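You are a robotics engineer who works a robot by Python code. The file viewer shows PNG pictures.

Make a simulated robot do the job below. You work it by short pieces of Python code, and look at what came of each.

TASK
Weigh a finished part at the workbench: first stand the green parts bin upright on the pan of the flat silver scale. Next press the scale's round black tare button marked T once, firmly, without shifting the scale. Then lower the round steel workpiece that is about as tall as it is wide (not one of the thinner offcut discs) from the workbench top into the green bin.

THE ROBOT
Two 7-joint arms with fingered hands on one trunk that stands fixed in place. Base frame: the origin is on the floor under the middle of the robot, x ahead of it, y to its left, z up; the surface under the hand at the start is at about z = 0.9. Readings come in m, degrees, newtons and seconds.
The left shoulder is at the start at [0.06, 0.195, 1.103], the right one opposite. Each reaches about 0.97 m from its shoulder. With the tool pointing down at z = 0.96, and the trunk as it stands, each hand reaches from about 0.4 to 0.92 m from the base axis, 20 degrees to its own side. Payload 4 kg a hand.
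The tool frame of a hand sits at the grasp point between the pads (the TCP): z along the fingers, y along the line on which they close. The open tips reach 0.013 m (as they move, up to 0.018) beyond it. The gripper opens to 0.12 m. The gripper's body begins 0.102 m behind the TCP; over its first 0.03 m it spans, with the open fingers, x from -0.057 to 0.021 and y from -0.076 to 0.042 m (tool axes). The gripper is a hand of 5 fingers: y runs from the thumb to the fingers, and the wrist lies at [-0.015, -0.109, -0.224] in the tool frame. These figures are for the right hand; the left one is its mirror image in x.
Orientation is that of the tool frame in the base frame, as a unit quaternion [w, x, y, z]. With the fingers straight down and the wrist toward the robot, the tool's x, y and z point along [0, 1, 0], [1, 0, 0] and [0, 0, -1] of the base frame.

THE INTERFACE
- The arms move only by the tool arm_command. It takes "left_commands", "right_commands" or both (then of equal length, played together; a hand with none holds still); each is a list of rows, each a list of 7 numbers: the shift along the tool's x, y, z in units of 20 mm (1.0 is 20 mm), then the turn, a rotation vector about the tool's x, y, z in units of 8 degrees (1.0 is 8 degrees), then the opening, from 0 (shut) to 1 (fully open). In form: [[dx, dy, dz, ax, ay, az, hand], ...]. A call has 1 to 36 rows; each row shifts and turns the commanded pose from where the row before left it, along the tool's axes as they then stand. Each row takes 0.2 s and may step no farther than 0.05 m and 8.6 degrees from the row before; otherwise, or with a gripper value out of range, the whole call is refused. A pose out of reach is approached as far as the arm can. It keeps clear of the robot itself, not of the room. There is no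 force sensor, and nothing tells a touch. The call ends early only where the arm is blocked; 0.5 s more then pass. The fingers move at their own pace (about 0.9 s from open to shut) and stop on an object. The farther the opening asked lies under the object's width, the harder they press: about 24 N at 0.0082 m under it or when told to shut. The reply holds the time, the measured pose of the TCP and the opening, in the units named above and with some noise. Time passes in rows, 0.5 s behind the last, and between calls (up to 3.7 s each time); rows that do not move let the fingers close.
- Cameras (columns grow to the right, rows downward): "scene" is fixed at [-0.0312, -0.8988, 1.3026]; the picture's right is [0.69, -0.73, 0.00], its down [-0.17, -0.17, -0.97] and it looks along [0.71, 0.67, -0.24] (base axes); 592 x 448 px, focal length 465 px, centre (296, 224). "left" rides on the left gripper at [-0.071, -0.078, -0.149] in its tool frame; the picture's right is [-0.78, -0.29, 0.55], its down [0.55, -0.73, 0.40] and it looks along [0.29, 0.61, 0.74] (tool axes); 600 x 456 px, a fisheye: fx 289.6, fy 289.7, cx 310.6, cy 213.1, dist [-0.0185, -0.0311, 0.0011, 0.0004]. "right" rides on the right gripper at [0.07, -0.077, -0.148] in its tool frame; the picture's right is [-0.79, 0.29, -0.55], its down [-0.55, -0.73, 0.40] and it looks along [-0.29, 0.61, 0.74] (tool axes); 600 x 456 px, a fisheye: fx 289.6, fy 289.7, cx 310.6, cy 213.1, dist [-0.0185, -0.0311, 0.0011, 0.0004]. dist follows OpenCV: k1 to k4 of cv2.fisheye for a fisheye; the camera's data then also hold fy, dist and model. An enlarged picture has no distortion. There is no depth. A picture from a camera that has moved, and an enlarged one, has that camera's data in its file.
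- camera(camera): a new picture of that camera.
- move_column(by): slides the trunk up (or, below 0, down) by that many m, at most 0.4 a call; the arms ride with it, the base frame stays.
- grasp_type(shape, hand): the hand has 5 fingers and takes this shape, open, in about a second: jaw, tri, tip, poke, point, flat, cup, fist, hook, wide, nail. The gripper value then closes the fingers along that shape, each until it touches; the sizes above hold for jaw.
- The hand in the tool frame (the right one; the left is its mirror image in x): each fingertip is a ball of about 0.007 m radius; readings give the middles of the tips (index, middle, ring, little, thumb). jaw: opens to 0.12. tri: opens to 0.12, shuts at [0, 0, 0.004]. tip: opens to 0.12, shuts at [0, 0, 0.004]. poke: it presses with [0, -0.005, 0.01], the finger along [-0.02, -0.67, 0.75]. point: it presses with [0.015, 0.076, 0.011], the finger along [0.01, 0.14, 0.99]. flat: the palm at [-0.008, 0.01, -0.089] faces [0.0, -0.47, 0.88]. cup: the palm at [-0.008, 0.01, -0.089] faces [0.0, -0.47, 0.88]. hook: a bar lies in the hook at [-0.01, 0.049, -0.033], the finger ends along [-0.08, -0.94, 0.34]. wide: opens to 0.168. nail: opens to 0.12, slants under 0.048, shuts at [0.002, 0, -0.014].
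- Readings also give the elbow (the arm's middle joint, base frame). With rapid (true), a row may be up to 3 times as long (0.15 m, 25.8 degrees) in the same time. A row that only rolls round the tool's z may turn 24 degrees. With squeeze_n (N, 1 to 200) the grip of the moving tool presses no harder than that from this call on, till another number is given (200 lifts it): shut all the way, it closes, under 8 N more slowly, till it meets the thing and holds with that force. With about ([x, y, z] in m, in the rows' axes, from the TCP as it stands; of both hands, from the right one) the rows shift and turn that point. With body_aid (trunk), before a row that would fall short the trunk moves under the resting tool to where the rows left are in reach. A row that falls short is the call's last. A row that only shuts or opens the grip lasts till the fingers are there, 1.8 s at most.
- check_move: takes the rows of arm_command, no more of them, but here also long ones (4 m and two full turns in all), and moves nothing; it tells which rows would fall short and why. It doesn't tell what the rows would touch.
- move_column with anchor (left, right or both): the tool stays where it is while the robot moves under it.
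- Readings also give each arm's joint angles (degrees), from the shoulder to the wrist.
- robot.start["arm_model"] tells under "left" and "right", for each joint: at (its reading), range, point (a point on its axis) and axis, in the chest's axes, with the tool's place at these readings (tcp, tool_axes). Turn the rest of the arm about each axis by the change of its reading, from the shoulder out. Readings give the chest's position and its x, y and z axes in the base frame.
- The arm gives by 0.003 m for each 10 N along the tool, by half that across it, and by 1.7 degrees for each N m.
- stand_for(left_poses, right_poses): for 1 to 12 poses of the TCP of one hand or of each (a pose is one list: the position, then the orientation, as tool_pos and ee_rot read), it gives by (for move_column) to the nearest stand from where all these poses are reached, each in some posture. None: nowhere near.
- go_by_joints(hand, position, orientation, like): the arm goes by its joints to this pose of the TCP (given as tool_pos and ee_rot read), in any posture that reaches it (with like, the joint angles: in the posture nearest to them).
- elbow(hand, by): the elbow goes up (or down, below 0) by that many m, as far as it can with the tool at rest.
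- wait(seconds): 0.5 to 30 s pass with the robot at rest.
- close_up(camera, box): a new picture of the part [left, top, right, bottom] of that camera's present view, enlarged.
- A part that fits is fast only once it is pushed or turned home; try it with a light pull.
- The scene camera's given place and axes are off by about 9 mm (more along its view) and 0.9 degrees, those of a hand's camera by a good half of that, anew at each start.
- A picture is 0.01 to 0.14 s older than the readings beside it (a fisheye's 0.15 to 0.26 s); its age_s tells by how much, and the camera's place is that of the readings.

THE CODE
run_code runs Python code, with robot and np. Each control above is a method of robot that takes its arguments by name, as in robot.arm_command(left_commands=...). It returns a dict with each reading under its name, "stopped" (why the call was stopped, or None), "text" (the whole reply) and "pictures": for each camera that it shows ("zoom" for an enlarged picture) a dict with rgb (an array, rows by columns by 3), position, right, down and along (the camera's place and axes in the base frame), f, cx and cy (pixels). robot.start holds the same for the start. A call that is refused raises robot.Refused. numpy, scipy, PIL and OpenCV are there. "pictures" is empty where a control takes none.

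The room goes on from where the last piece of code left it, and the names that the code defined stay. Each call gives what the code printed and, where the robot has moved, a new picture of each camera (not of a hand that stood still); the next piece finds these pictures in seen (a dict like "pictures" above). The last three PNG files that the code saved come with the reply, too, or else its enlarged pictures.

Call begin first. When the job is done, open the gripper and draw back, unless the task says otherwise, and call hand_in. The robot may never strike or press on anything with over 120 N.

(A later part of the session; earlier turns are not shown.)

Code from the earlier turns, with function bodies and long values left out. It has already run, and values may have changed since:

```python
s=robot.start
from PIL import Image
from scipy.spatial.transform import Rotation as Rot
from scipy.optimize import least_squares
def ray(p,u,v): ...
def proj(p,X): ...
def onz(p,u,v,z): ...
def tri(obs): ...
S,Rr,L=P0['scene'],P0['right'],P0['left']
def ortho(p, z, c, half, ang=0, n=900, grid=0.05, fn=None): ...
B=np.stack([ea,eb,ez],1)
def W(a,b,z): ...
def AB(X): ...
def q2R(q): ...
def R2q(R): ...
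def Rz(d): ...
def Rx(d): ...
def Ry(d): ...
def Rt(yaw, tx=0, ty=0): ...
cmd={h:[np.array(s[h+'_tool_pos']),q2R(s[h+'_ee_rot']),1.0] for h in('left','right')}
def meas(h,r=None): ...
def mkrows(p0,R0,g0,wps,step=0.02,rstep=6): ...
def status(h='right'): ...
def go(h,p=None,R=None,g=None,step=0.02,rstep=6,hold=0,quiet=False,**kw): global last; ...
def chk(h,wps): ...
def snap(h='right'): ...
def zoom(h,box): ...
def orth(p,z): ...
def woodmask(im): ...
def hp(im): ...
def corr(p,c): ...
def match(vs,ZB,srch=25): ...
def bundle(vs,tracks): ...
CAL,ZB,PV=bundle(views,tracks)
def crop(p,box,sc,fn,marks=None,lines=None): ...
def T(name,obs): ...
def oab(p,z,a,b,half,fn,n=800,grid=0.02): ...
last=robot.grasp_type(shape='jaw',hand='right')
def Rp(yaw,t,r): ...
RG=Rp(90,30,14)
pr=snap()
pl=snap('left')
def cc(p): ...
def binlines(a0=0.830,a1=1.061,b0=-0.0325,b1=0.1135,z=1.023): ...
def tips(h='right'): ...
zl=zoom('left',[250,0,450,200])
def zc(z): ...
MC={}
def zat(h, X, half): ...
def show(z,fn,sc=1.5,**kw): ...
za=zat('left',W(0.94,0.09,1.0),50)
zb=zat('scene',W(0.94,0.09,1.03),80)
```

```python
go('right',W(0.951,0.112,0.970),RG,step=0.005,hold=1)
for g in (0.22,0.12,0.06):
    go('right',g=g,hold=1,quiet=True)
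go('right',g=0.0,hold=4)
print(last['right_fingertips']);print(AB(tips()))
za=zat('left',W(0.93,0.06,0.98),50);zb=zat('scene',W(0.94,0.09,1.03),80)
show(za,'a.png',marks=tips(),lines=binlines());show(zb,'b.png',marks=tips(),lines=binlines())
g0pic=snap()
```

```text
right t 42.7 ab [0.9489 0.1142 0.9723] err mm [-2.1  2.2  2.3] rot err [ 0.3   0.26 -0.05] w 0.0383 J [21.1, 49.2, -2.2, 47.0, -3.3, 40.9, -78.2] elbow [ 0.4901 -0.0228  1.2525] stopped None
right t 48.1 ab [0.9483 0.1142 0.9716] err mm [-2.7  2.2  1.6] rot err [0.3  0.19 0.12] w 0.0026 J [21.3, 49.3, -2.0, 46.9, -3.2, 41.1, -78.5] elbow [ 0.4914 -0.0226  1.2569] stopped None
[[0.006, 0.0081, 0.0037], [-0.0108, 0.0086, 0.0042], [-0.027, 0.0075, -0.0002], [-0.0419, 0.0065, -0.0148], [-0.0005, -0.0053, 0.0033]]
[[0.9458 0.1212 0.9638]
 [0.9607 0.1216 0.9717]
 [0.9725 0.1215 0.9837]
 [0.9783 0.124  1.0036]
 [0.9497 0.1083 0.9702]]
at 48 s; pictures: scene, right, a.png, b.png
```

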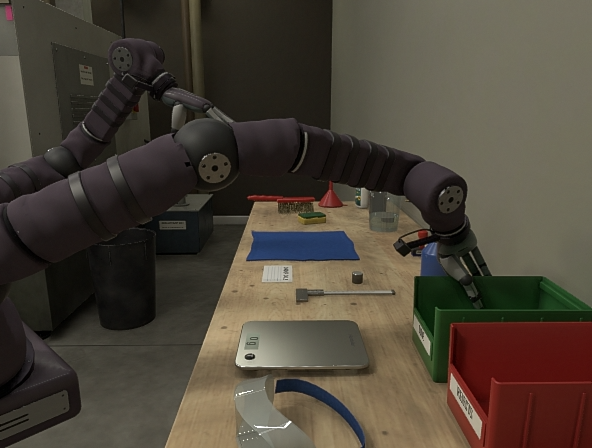

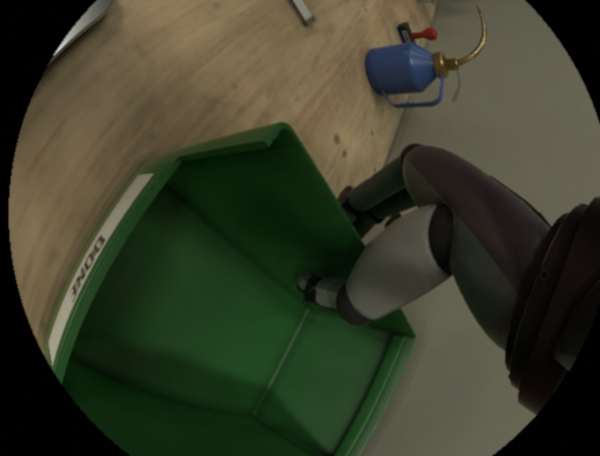

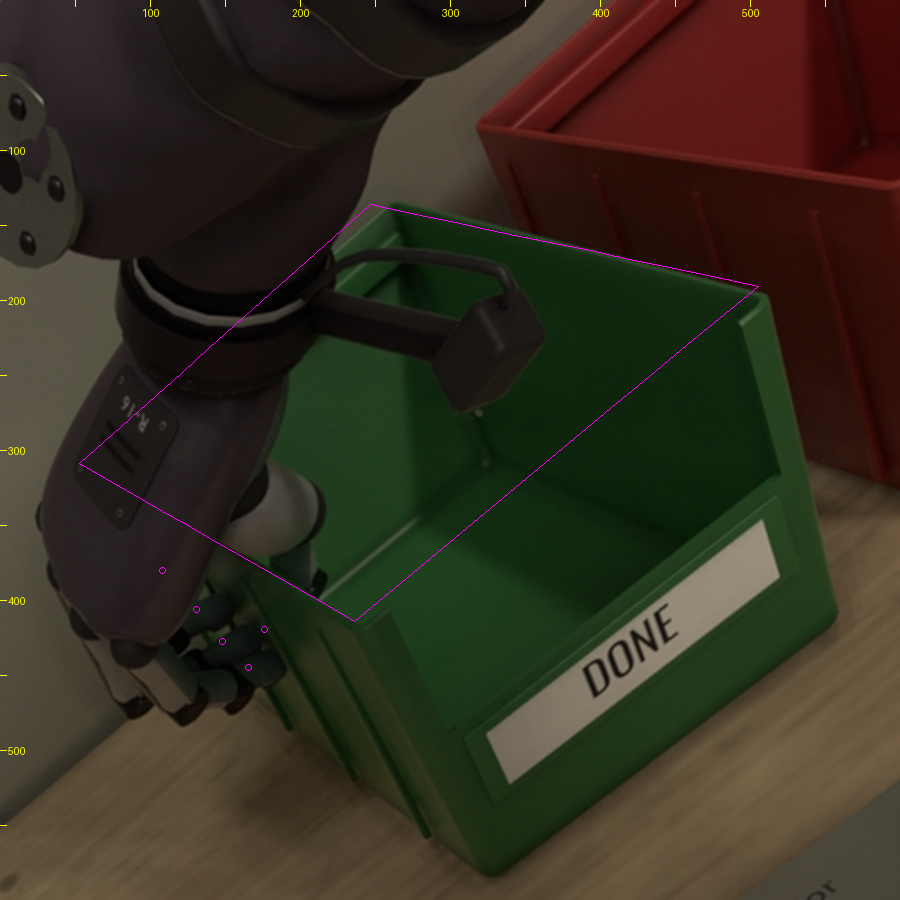

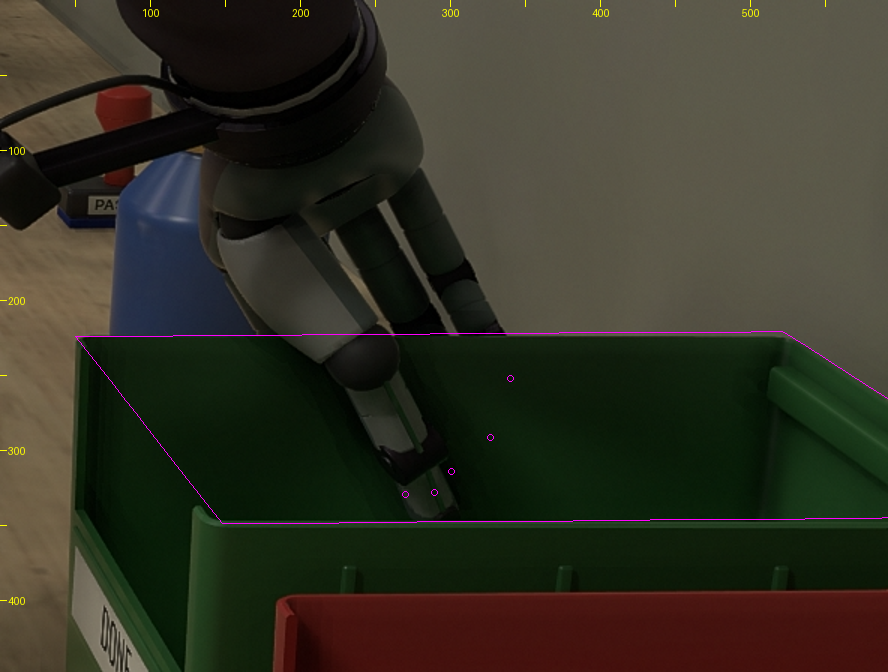

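```python
go('right',W(0.949,0.113,0.995),RG,step=0.004,hold=3)
print(last['right_fingertips'])
za=zat('left',W(0.93,0.06,0.99),55);zb=zat('scene',W(0.90,0.05,0.99),110)
bl=binlines(0.828,1.059,z=1.048)
show(za,'a.png',lines=bl);show(zb,'b.png',lines=bl)
g1pic=snap()
```

```text
right t 50.4 ab [0.9476 0.1156 0.997 ] err mm [-1.4  2.6  2. ] rot err [0.48 0.09 0.02] w 0.0014 J [20.4, 47.8, -2.1, 46.1, -3.8, 43.3, -77.4] elbow [ 0.4892 -0.0237  1.2658] stopped None
[[0.0072, 0.0094, 0.0041], [-0.011, 0.0064, 0.0029], [-0.027, 0.0045, -0.0009], [-0.0419, 0.0065, -0.0148], [0.0024, -0.0046, 0.0021]]
at 50 s; pictures: scene, right, a.png, b.png
```

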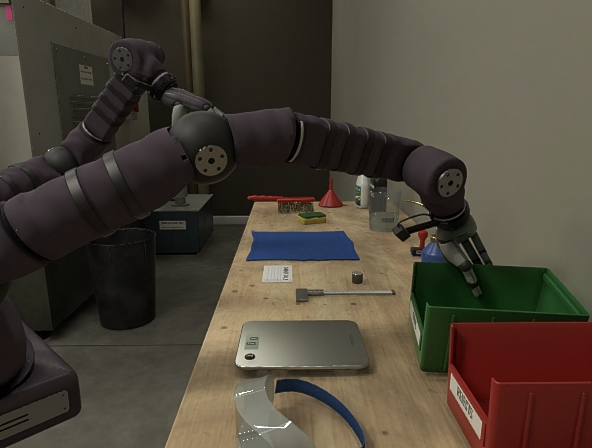

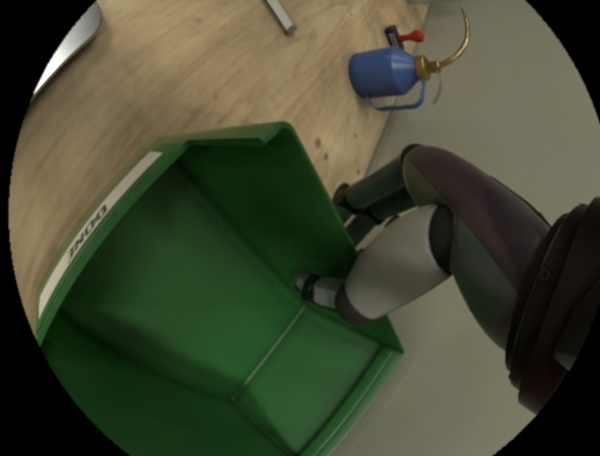

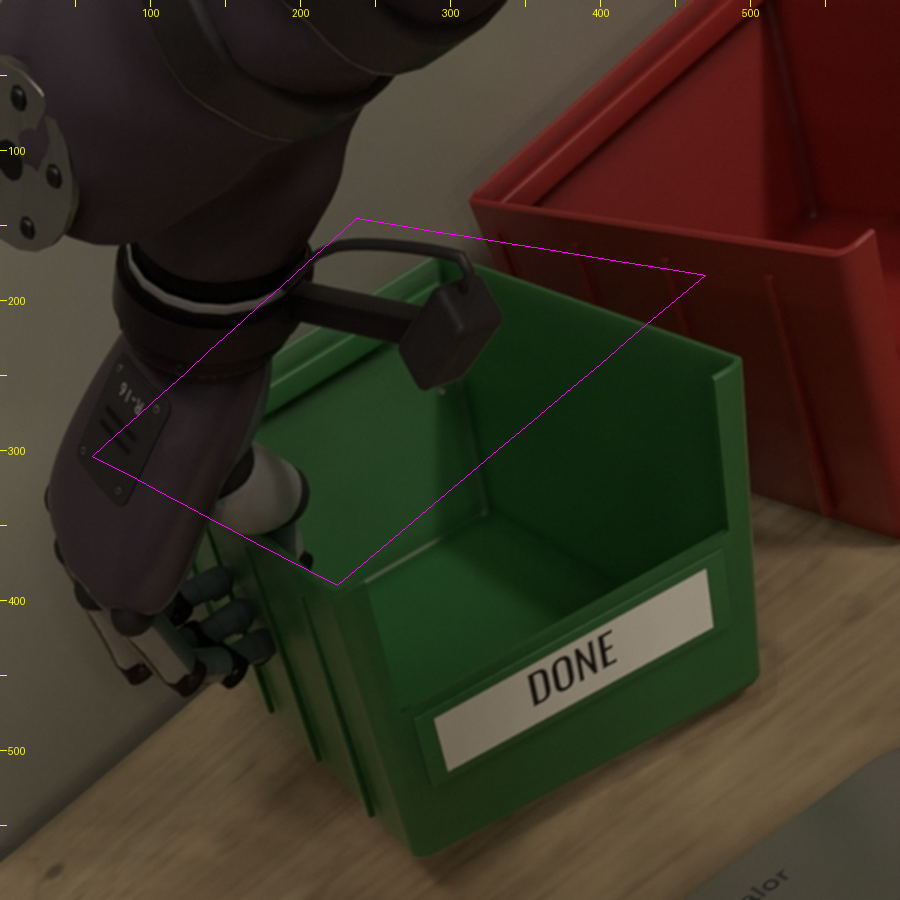

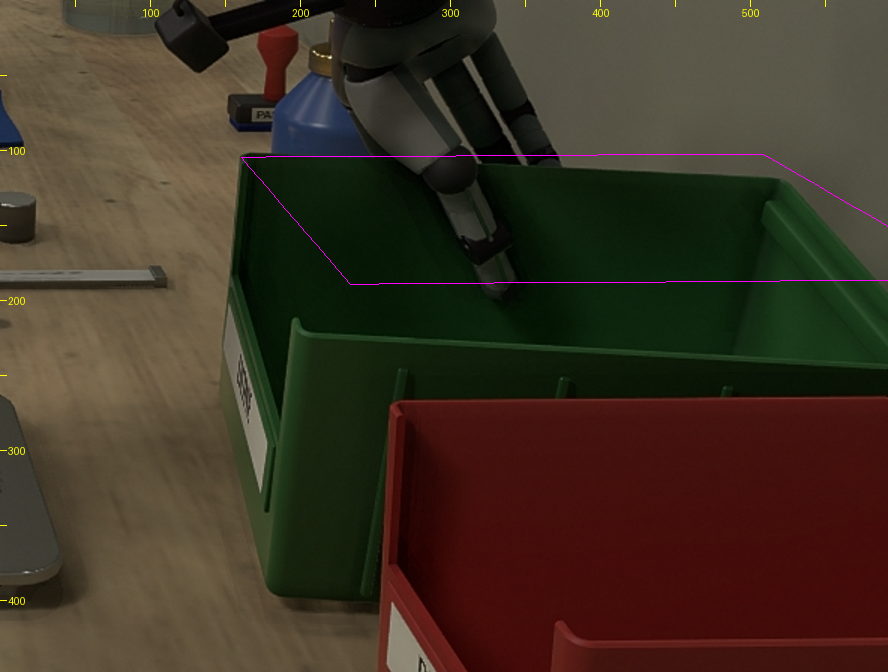

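```python
BM={'TFL':(-.1145,.072,.125),'TFR':(-.1145,-.072,.125),'TBL':(.1145,.072,.125),'TBR':(.1145,-.072,.125),
    'BFL':(-.111,.069,0),'BFR':(-.111,-.069,0),'BBL':(.111,.069,0),'BBR':(.111,-.069,0)}
def fitbin(obs,x0):
    def f(x):
        R=Rot.from_euler('ZYX',x[3:],degrees=True).as_matrix()
        return np.concatenate([(proj(p,B@(x[:3]+R@np.array(BM[k])))-np.array([u,v])/sc) for p,sc,d in obs for k,(u,v) in d.items()])
    o=least_squares(f,x0,x_scale=[.01]*3+[3]*3);x=o.x;R=Rot.from_euler('ZYX',x[3:],degrees=True).as_matrix()
    print('bin pos',x[:3],'yaw,pitch,roll',x[3:],'res',np.round(o.fun,1))
    for k in BM: print(k,x[:3]+R@np.array(BM[k]))
    return x
def boxl(x):
    R=Rot.from_euler('ZYX',x[3:],degrees=True).as_matrix();P={k:B@(x[:3]+R@np.array(v)) for k,v in BM.items()}
    E=[('TFL','TBL'),('TBL','TBR'),('TBR','TFR'),('BFL','BBL'),('BBL','BBR'),('BBR','BFR'),('BFR','BFL')]+[('T'+k,'B'+k) for k in('FL','FR','BL','BR')]
    return [(P[a],P[b]) for a,b in E]
xb=fitbin([(za,1.5,{'TFL':(335,588),'TFR':(742,355),'TBR':(450,252),'BFL':(420,858),'BFR':(758,682)}),(zb,1.5,{'TFL':(243,154),'TBL':(785,179),'TFR':(298,333),'BFR':(270,595),'BFL':(220,400)})],[.945,.04,.91,0,0,0])
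```

```text
bin pos [0.9326 0.0508 0.9114] yaw,pitch,roll [-6.5452  1.5084  9.2279] res [-0.8 -2.5 -1.1 -0.4 -4.9 -3.2 -0.8  0.7  0.   0.2 -0.9  0.1  0.9  2.9
 -1.4  1.2 -3.3  4.4  0.1 -1. ]
TFL [0.8282 0.1141 1.0492]
TFR [ 0.8114 -0.027   1.0262]
TBL [1.0557 0.088  1.0432]
TBR [ 1.0389 -0.0531  1.0201]
BFL [0.8304 0.1311 0.9253]
BFR [ 0.8143 -0.0042  0.9032]
BBL [1.0509 0.1058 0.9195]
BBR [ 1.0348 -0.0295  0.8974]
at 50 s; pictures: none, as the robot has not moved
```

```python
def wrot(R,yaw=0,pitch=0,roll=0): return B@Rot.from_euler('ZYX',[yaw,pitch,roll],degrees=True).as_matrix()@B.T@R
R1=wrot(RG,yaw=6,roll=-10)
p1=W(0.925,0.13,0.998)
chk('right',[(p1,R1)])
go('right',p1,R1,step=0.004,rstep=1.5,hold=3)
print(last['right_fingertips'])
za=zat('left',W(0.91,0.07,0.99),55);zb=zat('scene',W(0.90,0.05,0.99),110)
show(za,'a.png');show(zb,'b.png')
g2pic=snap()
```

```text
2 every row is in reach
right fingertips at the last pose, as now bent (base frame): [[0.748, -0.553, 0.99], [0.76, -0.562, 1.0], [0.769, -0.569, 1.013], [0.779, -0.567, 1.03], [0.743, -0.564, 0.998]]
right t 53.0 ab [0.9232 0.1315 1.0002] err mm [-1.8  1.5  2.2] rot err [0.19 0.35 0.04] w 0.0003 J [13.7, 46.6, -7.2, 51.5, -10.3, 44.7, -77.3] elbow [ 0.4704 -0.0031  1.2828] stopped None
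[[0.0061, 0.0089, 0.0047], [-0.0098, 0.0071, 0.0036], [-0.0274, 0.0017, -0.0023], [-0.0419, 0.0065, -0.0148], [0.0024, -0.0046, 0.0021]]
at 53 s; pictures: scene, right, a.png, b.png
```

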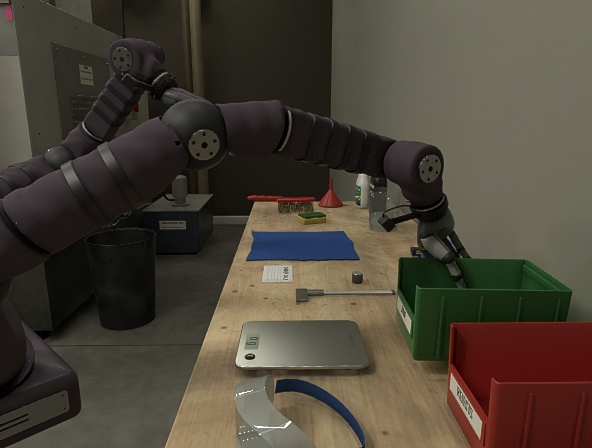

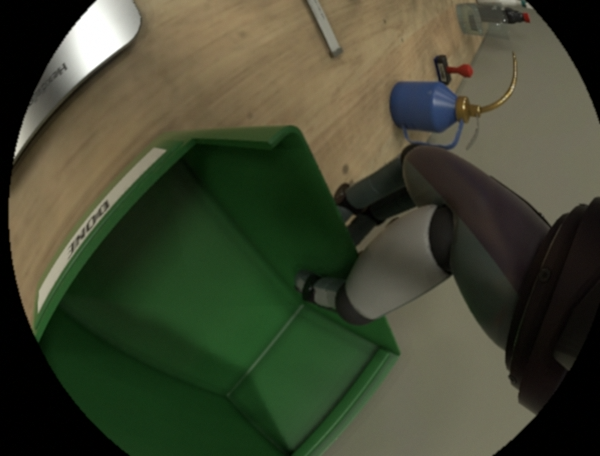

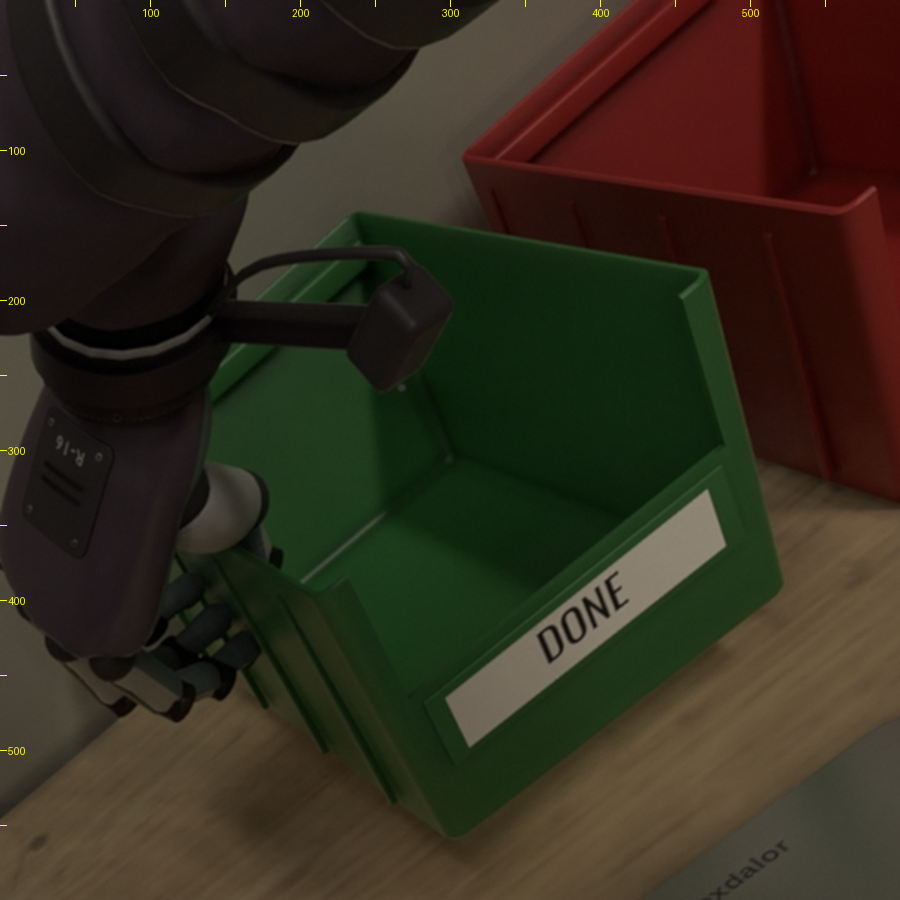

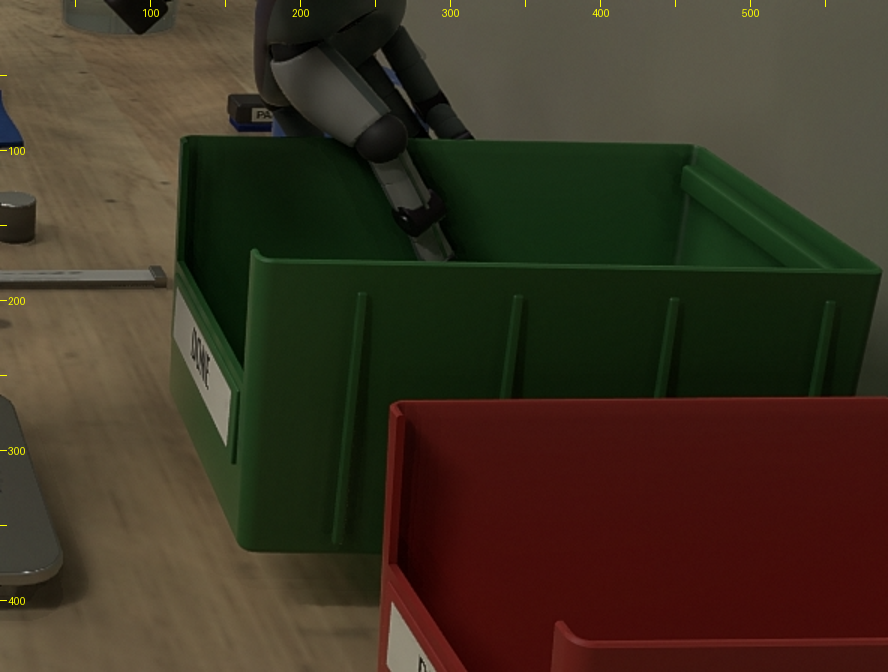

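```python
xb=fitbin([(za,1.5,{'TFL':(313,592),'TFR':(708,270),'TBR':(355,212),'BFL':(452,839),'BFR':(782,590)}),(zb,1.5,{'TFL':(181,137),'TBL':(699,146),'TFR':(256,262),'TBR':(882,270),'BFR':(240,550),'BFL':(170,400)})],[.945,.04,.91,0,0,0])
def setgrip(xb):
    global GP,GR
    Rb=B@Rot.from_euler('ZYX',xb[3:],degrees=True).as_matrix();pb=B@xb[:3]
    p,R=cmd['right'][:2];GP=Rb.T@(p-pb);GR=Rb.T@R
def toolfor(a,b,z,yaw,pitch=0,roll=0):
    Rb=B@Rot.from_euler('ZYX',[yaw,pitch,roll],degrees=True).as_matrix();return W(a,b,z)+Rb@GP,Rb@GR
setgrip(xb)
wp=[toolfor(0.89,0.07,0.945,0),toolfor(0.70,0.085,0.95,0),toolfor(0.68,0.085,0.95,-30),toolfor(0.67,0.085,0.95,-60),toolfor(0.657,0.081,0.95,-90),toolfor(0.657,0.081,0.912,-90)]
chk('right',wp)
```

```text
bin pos [0.9144 0.055  0.925 ] yaw,pitch,roll [-1.4416  1.416   0.1518] res [ 1.5 -1.4 -1.8  1.5  1.7 -4.4  0.3  2.4  0.4  3.  -0.3 -0.9 -2.9  1.8
  4.9 -4.9 -0.7  0.1  1.2  3.6 -1.1 -1.4]
TFL [0.8049 0.1295 1.053 ]
TFR [ 0.8013 -0.0145  1.0526]
TBL [1.0337 0.1237 1.0473]
TBR [ 1.0301 -0.0203  1.047 ]
BFL [0.8052 0.1268 0.9279]
BFR [ 0.8017 -0.0112  0.9276]
BBL [1.0271 0.1212 0.9225]
BBR [ 1.0236 -0.0168  0.9221]
18 every row is in reach
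right fingertips at the last pose, as now bent (base frame): [[0.577, -0.465, 0.977], [0.568, -0.476, 0.986], [0.561, -0.484, 1.002], [0.565, -0.496, 1.018], [0.567, -0.459, 0.986]]
at 53 s; pictures: scene
```

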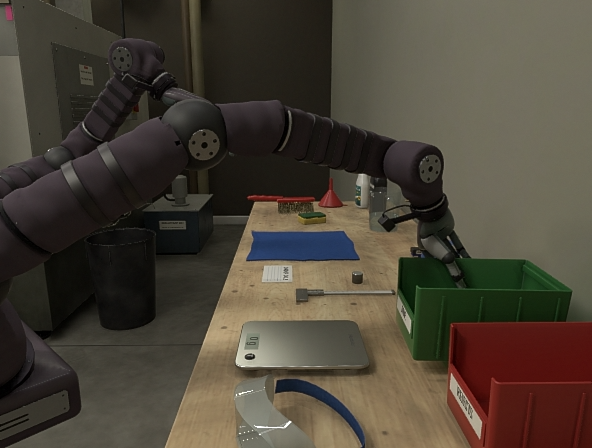

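```python
def path(h,wps,step=0.012,rstep=3.5,hold=2,**kw):
    global last
    p0,R0,g0=cmd[h]
    rows=mkrows(p0,R0,g0,[(p,R,g0) for p,R in wps],step,rstep)+[[0,0,0,0,0,0,g0]]*hold
    for i in range(0,len(rows),36):
        last=robot.arm_command(**{h+'_commands':rows[i:i+36]},**kw)
        if last['stopped']:
            print('STOPPED',last['text']);cmd[h]=[*meas(h),g0];return False
    cmd[h]=[np.array(wps[-1][0]),wps[-1][1],g0];status(h);return True
ok=path('right',wp[:2],step=0.010,hold=0)
g3pic=snap();Image.fromarray(g3pic['rgb']).save('c.png')
if ok: path('right',wp[2:5],step=0.012,rstep=3.5,hold=3)
print(last['right_fingertips'])
za=zat('left',W(0.657,0.08,0.98),85);zb=zat('scene',W(0.657,0.05,0.98),110)
xg=np.array([0.657,0.081,0.95,-90,0,0])
show(za,'a.png',lines=boxl(xg));show(zb,'b.png',lines=boxl(xg))
```

```text
right t 58.4 ab [0.7041 0.1629 1.023 ] err mm [-2.7  2.5  0. ] rot err [0.08 0.17 0.29] w 0.0001 J [-29.5, 20.0, -37.4, 110.4, -26.7, 20.4, -47.6] elbow [ 0.3251 -0.0388  1.4223] stopped None
right t 65.1 ab [0.7293 0.0764 1.0254] err mm [-3.1  2.3  2.4] rot err [ 0.28  0.36 -0.08] w 0.0004 J [-26.6, 51.7, -60.0, 76.6, -9.4, 61.1, 17.2] elbow [0.3567 0.1141 1.3266] stopped None
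[[0.0063, 0.0091, 0.0043], [-0.0109, 0.0066, 0.0035], [-0.0275, 0.0006, -0.0011], [-0.0419, 0.0065, -0.0148], [0.0005, -0.0055, 0.003]]
at 65 s; pictures: scene, right, c.png, a.png, b.png
```

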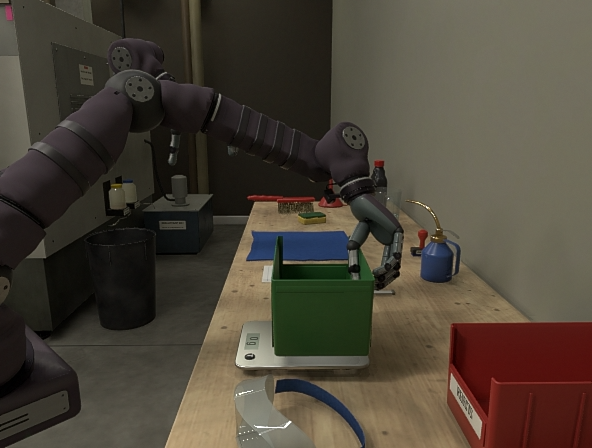

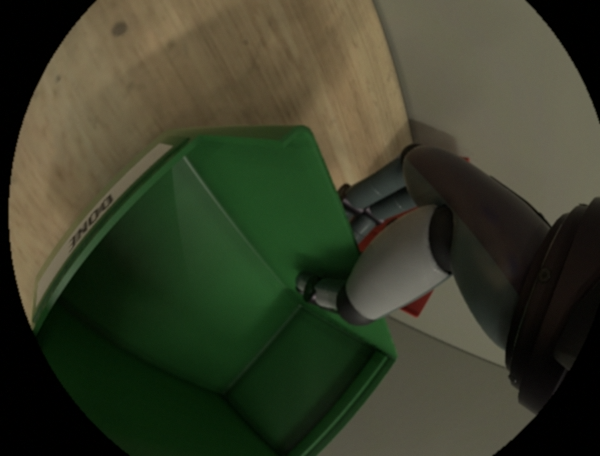

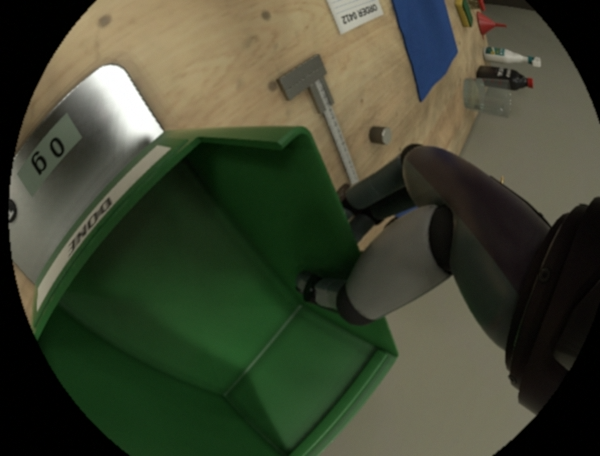

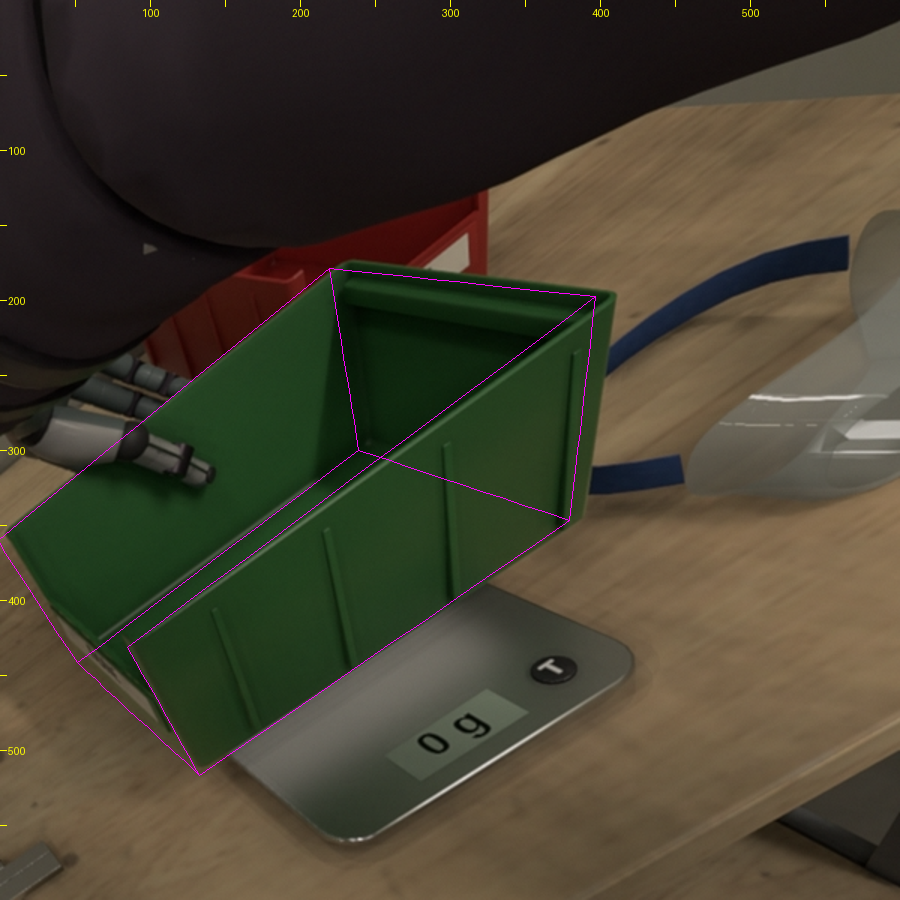

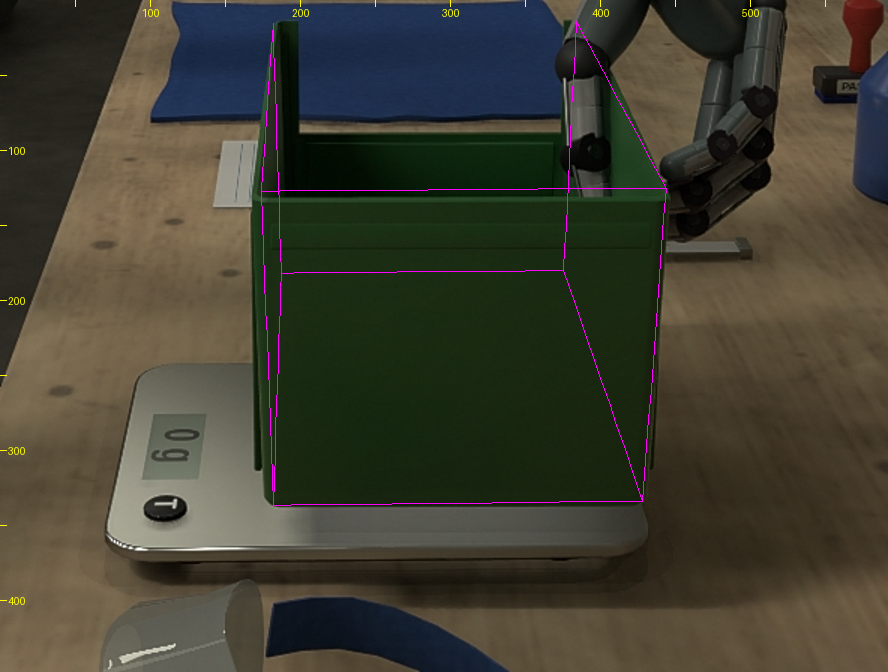

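```python
xb=fitbin([(za,1.5,{'TFR':(128,648),'BFR':(200,772),'TBR':(616,292),'BBR':(584,517),'TBL':(347,259),'TFL':(5,535)}),(zb,1.5,{'TBR':(252,200),'TBL':(667,198),'BBR':(267,505),'BBL':(644,505),'TFR':(275,22)})],xg)
setgrip(xb)
path('right',[toolfor(0.657,0.081,0.925,-90)],step=0.005,hold=0)
path('right',[toolfor(0.657,0.081,0.9165,-90)],step=0.002,hold=3)
za=zat('left',W(0.657,0.08,0.96),85);zb=zat('scene',W(0.657,0.05,0.96),110)
xg=np.array([0.657,0.081,0.9155,-90,0,0])
show(za,'a.png',lines=boxl(xg));show(zb,'b.png',lines=boxl(xg))
```

```text
bin pos [0.6568 0.0764 0.9502] yaw,pitch,roll [-91.0815   0.1438   0.2999] res [ 2.9 -4.7  1.5 -1.5 -2.8  0.1 -2.4  0.8 -2.1  0.4 -0.9 -1.7  0.6 -2.8
 -4.  -2.9  0.   3.9 -3.   2.5  0.5  2. ]
TFL [0.7303 0.1892 1.0759]
TFR [0.5863 0.1919 1.0751]
TBL [ 0.726  -0.0398  1.0753]
TBR [ 0.582  -0.0371  1.0746]
BFL [0.7279 0.186  0.9509]
BFR [0.5899 0.1886 0.9501]
BBL [ 0.7237 -0.0359  0.9503]
BBR [ 0.5857 -0.0333  0.9496]
right t 66.7 ab [0.7311 0.0822 0.9997] err mm [-1.9  1.9  2.3] rot err [ 0.41 -0.2  -0.15] w 0.0 J [-26.1, 53.6, -59.2, 78.0, -9.1, 57.8, 18.1] elbow [0.359  0.1228 1.3186] stopped None
right t 68.4 ab [0.7309 0.0809 0.9924] err mm [-2.2  0.5  3.5] rot err [ 0.41 -0.2  -0.15] w 0.0 J [-25.8, 54.1, -58.9, 78.4, -8.9, 57.0, 18.4] elbow [0.3562 0.124  1.3158] stopped None
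at 68 s; pictures: scene, right, a.png, b.png
```

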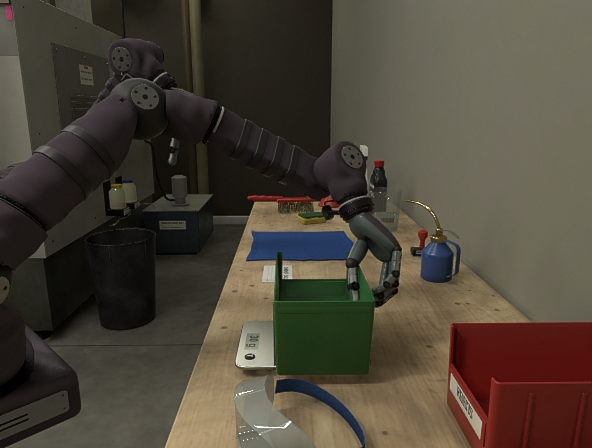

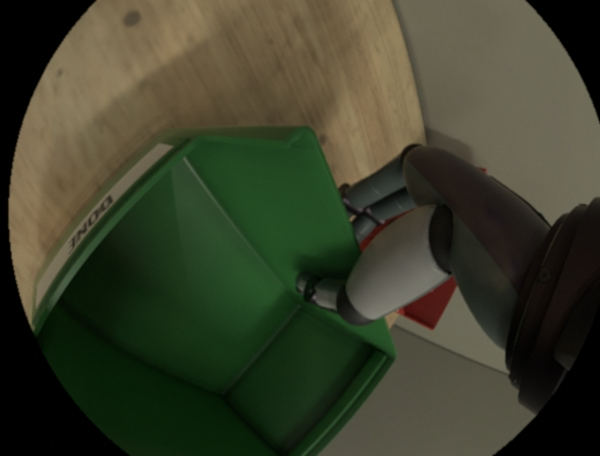

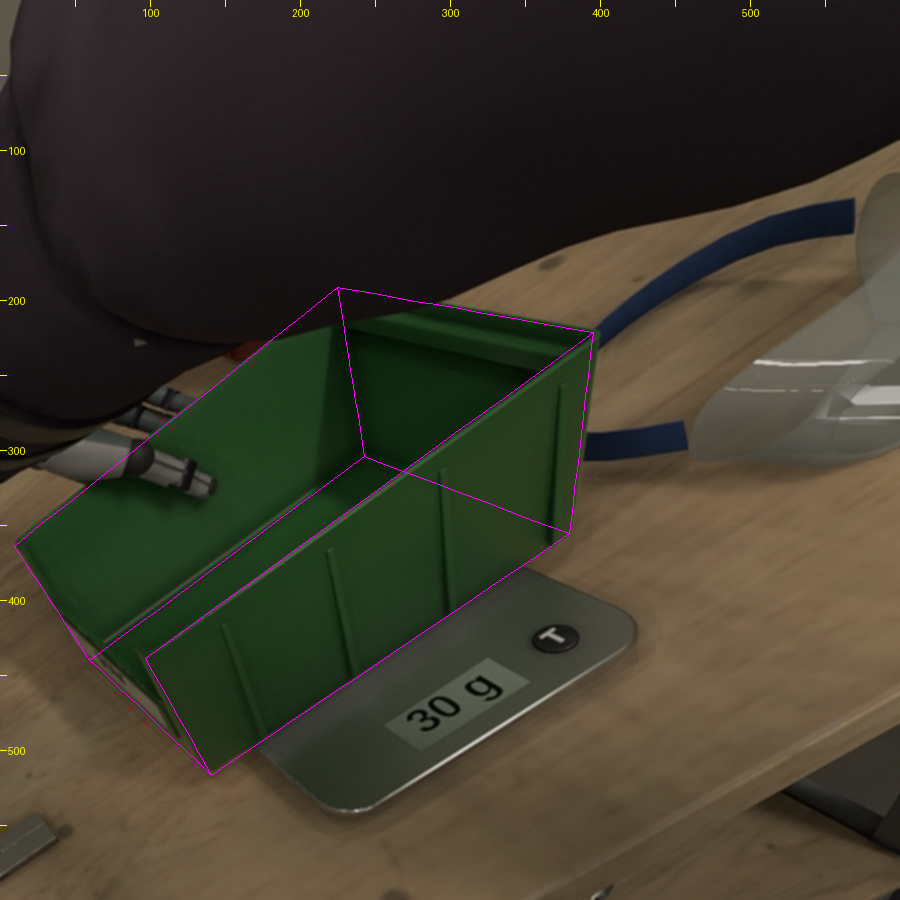

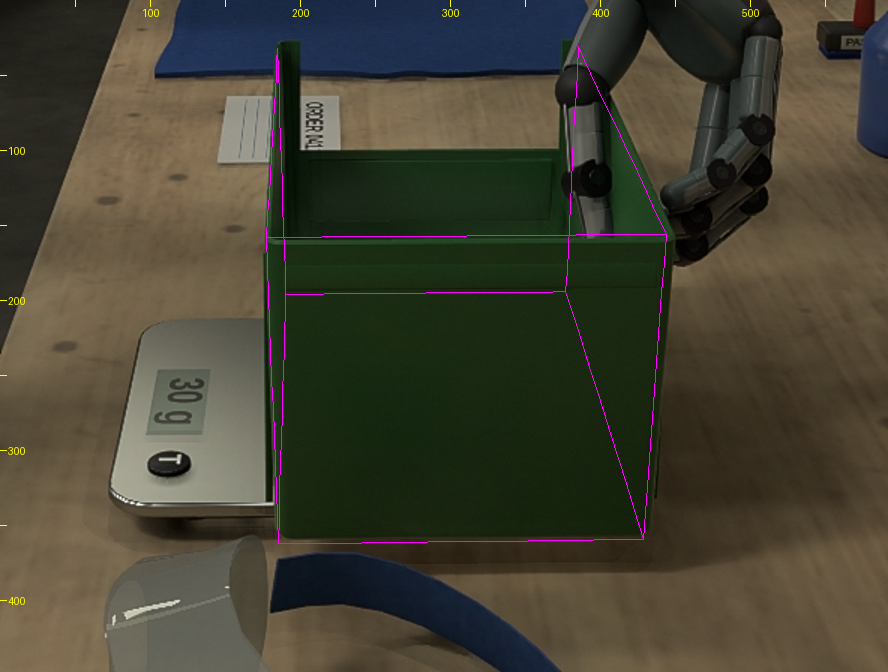

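```python
path('right',[toolfor(0.657,0.081,0.9145,-90)],step=0.001,hold=2)
zc0=zat('scene',W(0.56,0.06,0.92),45);show(zc0,'c.png',sc=1)
for g in (0.05,0.1,0.18,0.3):
    go('right',g=g,hold=1,quiet=True);print(last['right_grip_width'])
status()
za=zat('left',W(0.657,0.08,0.96),85);zb=zat('scene',W(0.657,0.05,0.96),110)
show(za,'a.png',lines=boxl(xg));show(zb,'b.png',lines=boxl(xg))
```

```text
right t 69.3 ab [0.73   0.082  0.9901] err mm [-3.   1.7  3.2] rot err [ 0.22  0.01 -0.13] w 0.0 J [-25.7, 54.3, -58.8, 78.5, -8.9, 57.0, 18.5] elbow [0.3581 0.1246 1.3149] stopped None
0.0049
0.012
0.0209
0.0342
right t 73.1 ab [0.7299 0.0817 0.9902] err mm [-3.1  1.3  3.3] rot err [ 0.22  0.01 -0.13] w 0.0342 J [-25.7, 54.3, -58.8, 78.4, -8.9, 57.1, 18.4] elbow [0.3591 0.1255 1.3186] stopped None
at 73 s; pictures: scene, right, c.png, a.png, b.png
```

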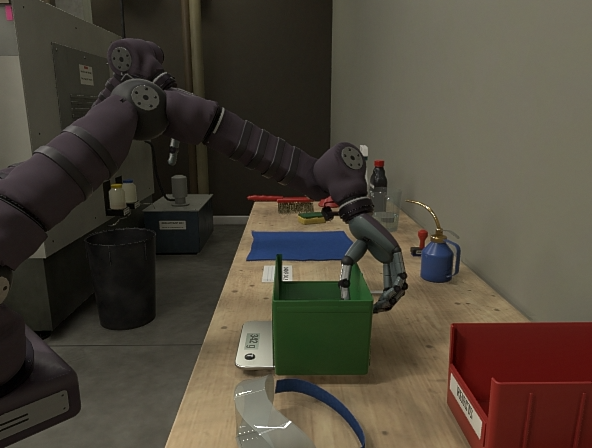

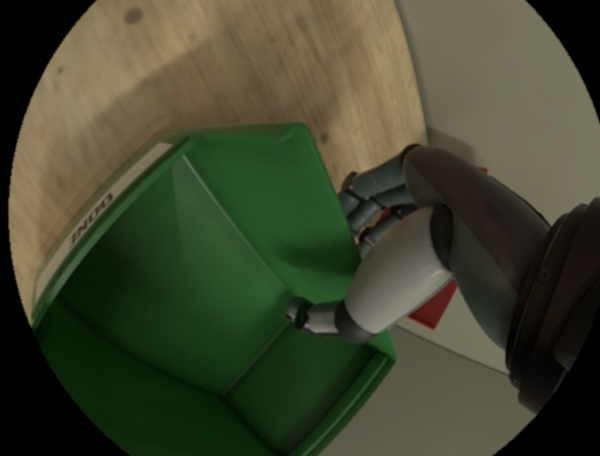

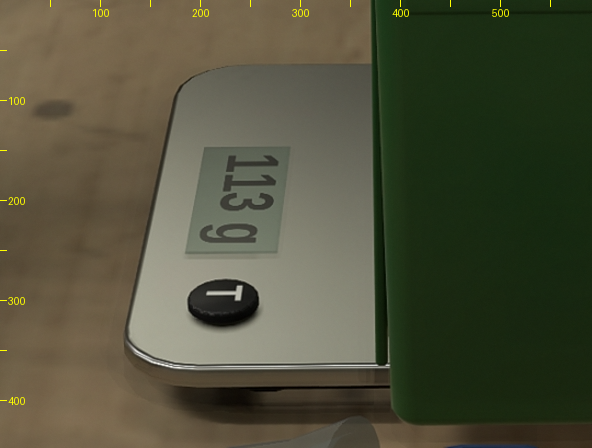

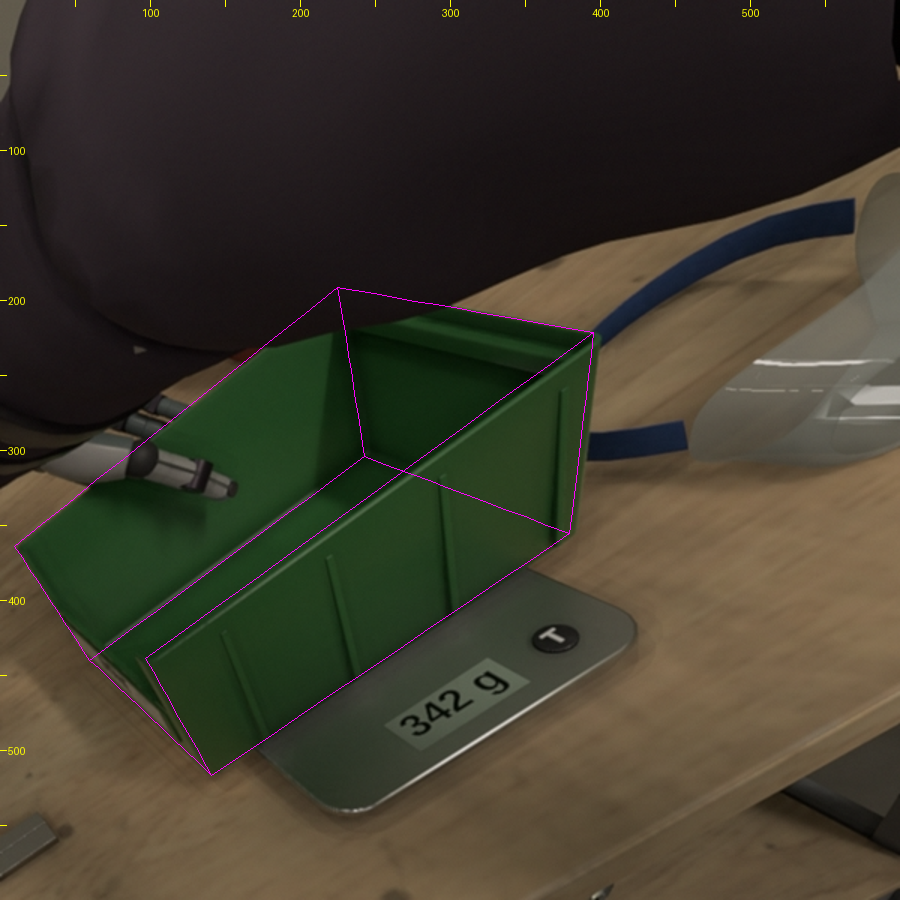

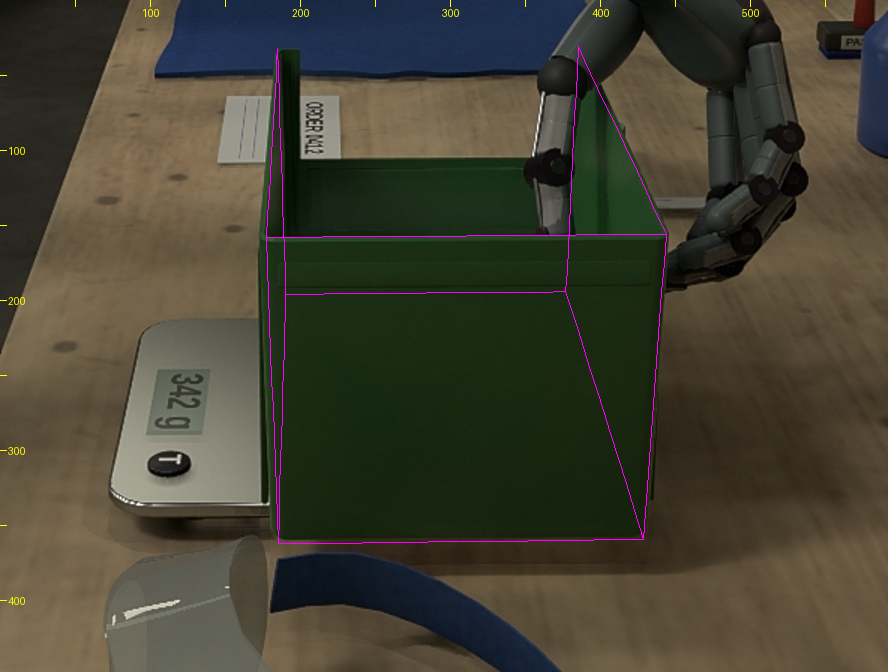

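```python
print(AB(tips()))
p=cmd['right'][0]
go('right',p+W(0.001,0,0.09),step=0.008,quiet=True)
go('right',p+W(0.0,-0.02,0.16),step=0.02,hold=1)
zb=zat('scene',W(0.657,0.05,0.96),110);show(zb,'b.png',lines=boxl(xg))
```

```text
[[0.7502 0.0839 0.9732]
 [0.7536 0.0707 0.983 ]
 [0.76   0.0589 0.9943]
 [0.7698 0.0561 1.0127]
 [0.7058 0.0788 0.9975]]
right t 77.2 ab [0.7299 0.06   1.1503] err mm [-3.1 -0.3  3.4] rot err [ 0.35  0.07 -0.17] w 0.0342 J [-27.9, 44.0, -61.5, 66.0, -13.1, 74.9, 10.6] elbow [0.3508 0.0776 1.3614] stopped None
at 77 s; pictures: scene, right, b.png
```

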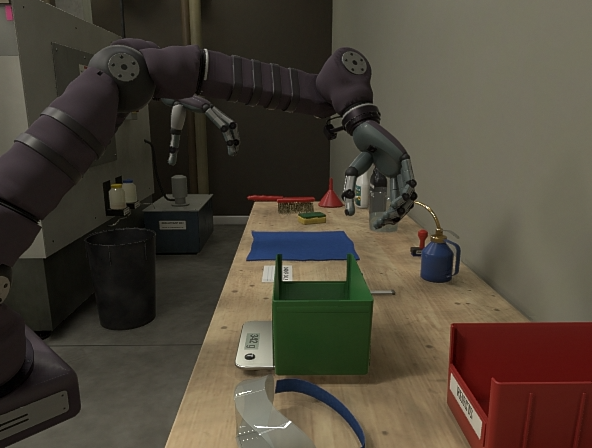

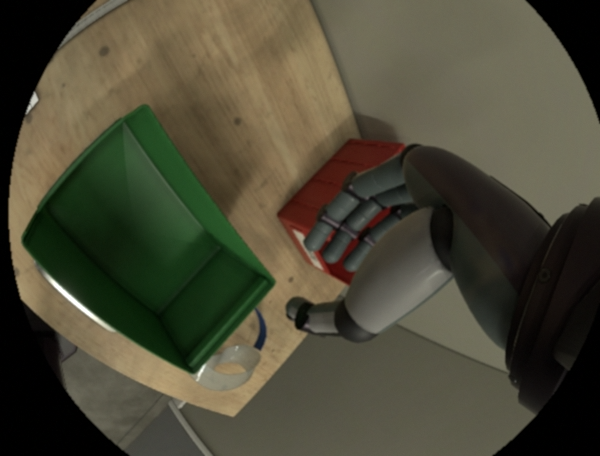

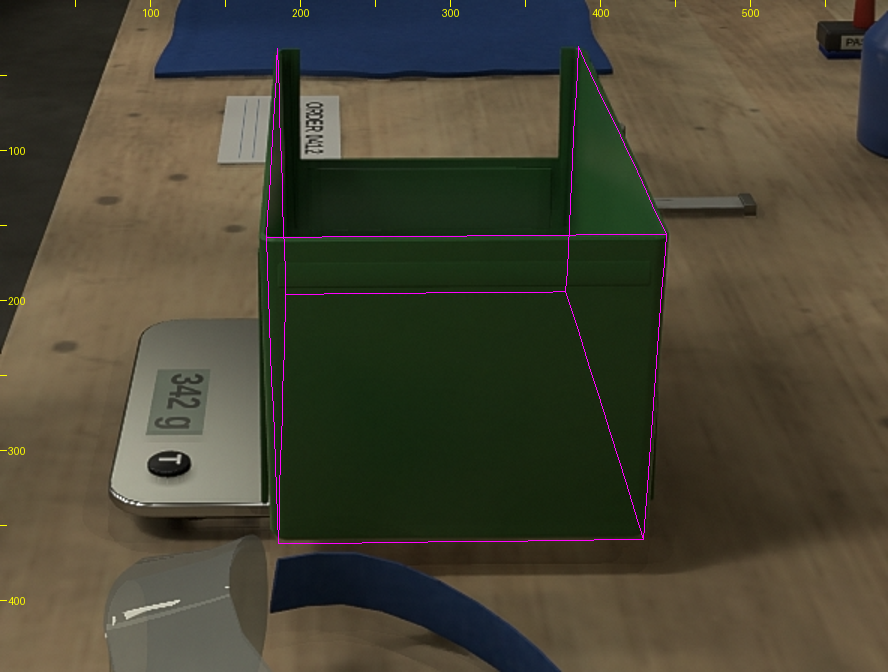

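```python
TIP=np.array([0.015,0.076,0.011])
def ptool(a,b,z,R): return W(a,b,z)-R@TIP
for yaw in (25,0,-30):
    RB=Rt(yaw,-5,0)
    chk('right',[(W(0.62,0.03,1.15),Rt(yaw/2,0,0)),(ptool(0.543,0.0275,1.10,RB),RB),(ptool(0.543,0.0275,0.91,RB),RB)])
```

```text
13 right hand would fall short: row 12, 13 (row 12: joint 4 at its end (1 is at the shoulder); short by 0.023 m and 0.0 degrees; the last pose is in reach with the trunk moved by -0.1 m; with body_aid the robot looks for a place from which the rows are in reach)
right fingertips at the last pose, as now bent (base frame): [[0.352, -0.353, 0.915], [0.346, -0.369, 0.915], [0.341, -0.385, 0.919], [0.337, -0.398, 0.935], [0.302, -0.341, 0.911]]
13 right hand would fall short: row 12, 13 (row 12: joint 4 at its end (1 is at the shoulder); short by 0.035 m and 0.0 degrees; the last pose is in reach with the trunk moved by -0.1 m; with body_aid the robot looks for a place from which the rows are in reach)
right fingertips at the last pose, as now bent (base frame): [[0.36, -0.332, 0.915], [0.348, -0.344, 0.916], [0.337, -0.356, 0.92], [0.327, -0.367, 0.935], [0.32, -0.3, 0.911]]
14 every row is in reach
right fingertips at the last pose, as now bent (base frame): [[0.381, -0.315, 0.915], [0.365, -0.319, 0.916], [0.348, -0.324, 0.92], [0.335, -0.328, 0.935], [0.362, -0.267, 0.912]]
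at 77 s; pictures: scene
```

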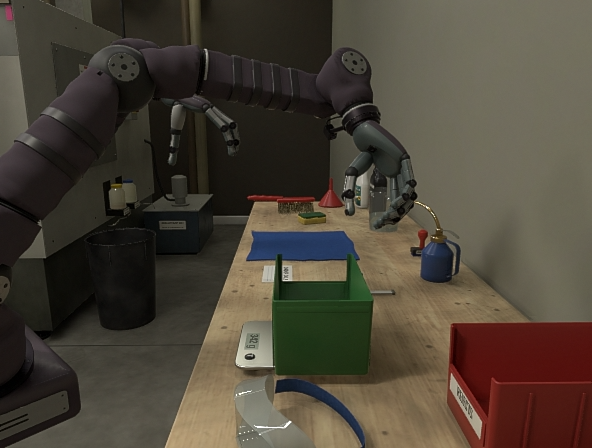

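```python
go('right',W(0.60,0.0,1.15),Rt(10,0,0),step=0.025)
last=robot.move_column(by=-0.12,anchor='right');print(last['text'])
cmd['left'][:2]=meas('left')
status()
last=robot.grasp_type(shape='point',hand='right');print(last['right_fingertips'],last['right_grip_width'])
RB=Rt(10,0,0)
chk('right',[(ptool(0.543,0.0275,1.10,RB),RB),(ptool(0.543,0.0275,0.91,RB),RB)])
```

```text
right t 79.1 ab [0.5996 0.002  1.1508] err mm [-0.4  2.   0.8] rot err [ 0.47 -0.03 -0.08] w 0.0343 J [-101.8, 31.7, -128.2, 120.2, 3.3, 33.6, 7.2] elbow [ 0.1413 -0.0643  1.4531] stopped None
time_s: 81.4
left_tool_pos: [0.5392, -0.0564, 1.1013]
left_ee_rot: [0.083, 0.936, 0.341, 0.027]
left_grip_width: 0.1196
left_shape: jaw
left_fingertips: [[-0.006, 0.0664, 0.0045], [0.0117, 0.0671, 0.0042], [0.028, 0.0679, 0.0], [0.043, 0.0693, -0.0182], [0.0, -0.0668, 0.0017]]
left_joint angles: [21.1, 73.8, 115.6, 86.5, 85.3, -88.8, -166.9]
left_elbow: [0.3832, 0.3168, 1.0659]
right_tool_pos: [0.4251, -0.4224, 1.1512]
right_ee_rot: [-0.003, 0.887, 0.461, 0.004]
right_grip_width: 0.0343
right_shape: jaw
right_fingertips: [[0.0062, 0.0252, 0.0055], [-0.0106, 0.0245, 0.0042], [-0.0275, 0.0261, 0.0], [-0.0414, 0.0281, -0.0157], [0.0005, -0.0257, 0.0039]]
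right_joint angles: [-105.3, 31.5, -132.2, 102.3, 1.2, 52.9, 7.8]
right_elbow: [0.0455, -0.1497, 1.335]
trunk travel left (down, up): [-0.405, 0.185]
chest position: [0.0019, -0.0001, 0.9845]
chest axes: [[1.0, 0.0, -0.0016], [0.0, 1.0, 0.0002], [0.0016, -0.0002, 1.0]]
right t 81.4 ab [0.5993 0.0019 1.1512] err mm [-0.7  1.9  1.2] rot err [ 0.54  0.19 -0.08] w 0.0343 J [-105.3, 31.5, -132.2, 102.3, 1.2, 52.9, 7.8] elbow [ 0.138  -0.0737  1.335 ] stopped None
[[0.0149, 0.0792, 0.0027], [-0.0088, -0.0116, -0.0626], [-0.0244, -0.013, -0.0706], [-0.0376, -0.0137, -0.0727], [0.0202, 0.0494, -0.0304]] 0.0
7 every row is in reach
right fingertips at the last pose, as now bent (base frame): [[0.406, -0.362, 0.919], [0.318, -0.33, 0.985], [0.309, -0.342, 0.993], [0.301, -0.352, 0.994], [0.386, -0.342, 0.952]]
at 83 s; pictures: scene, right, left
```

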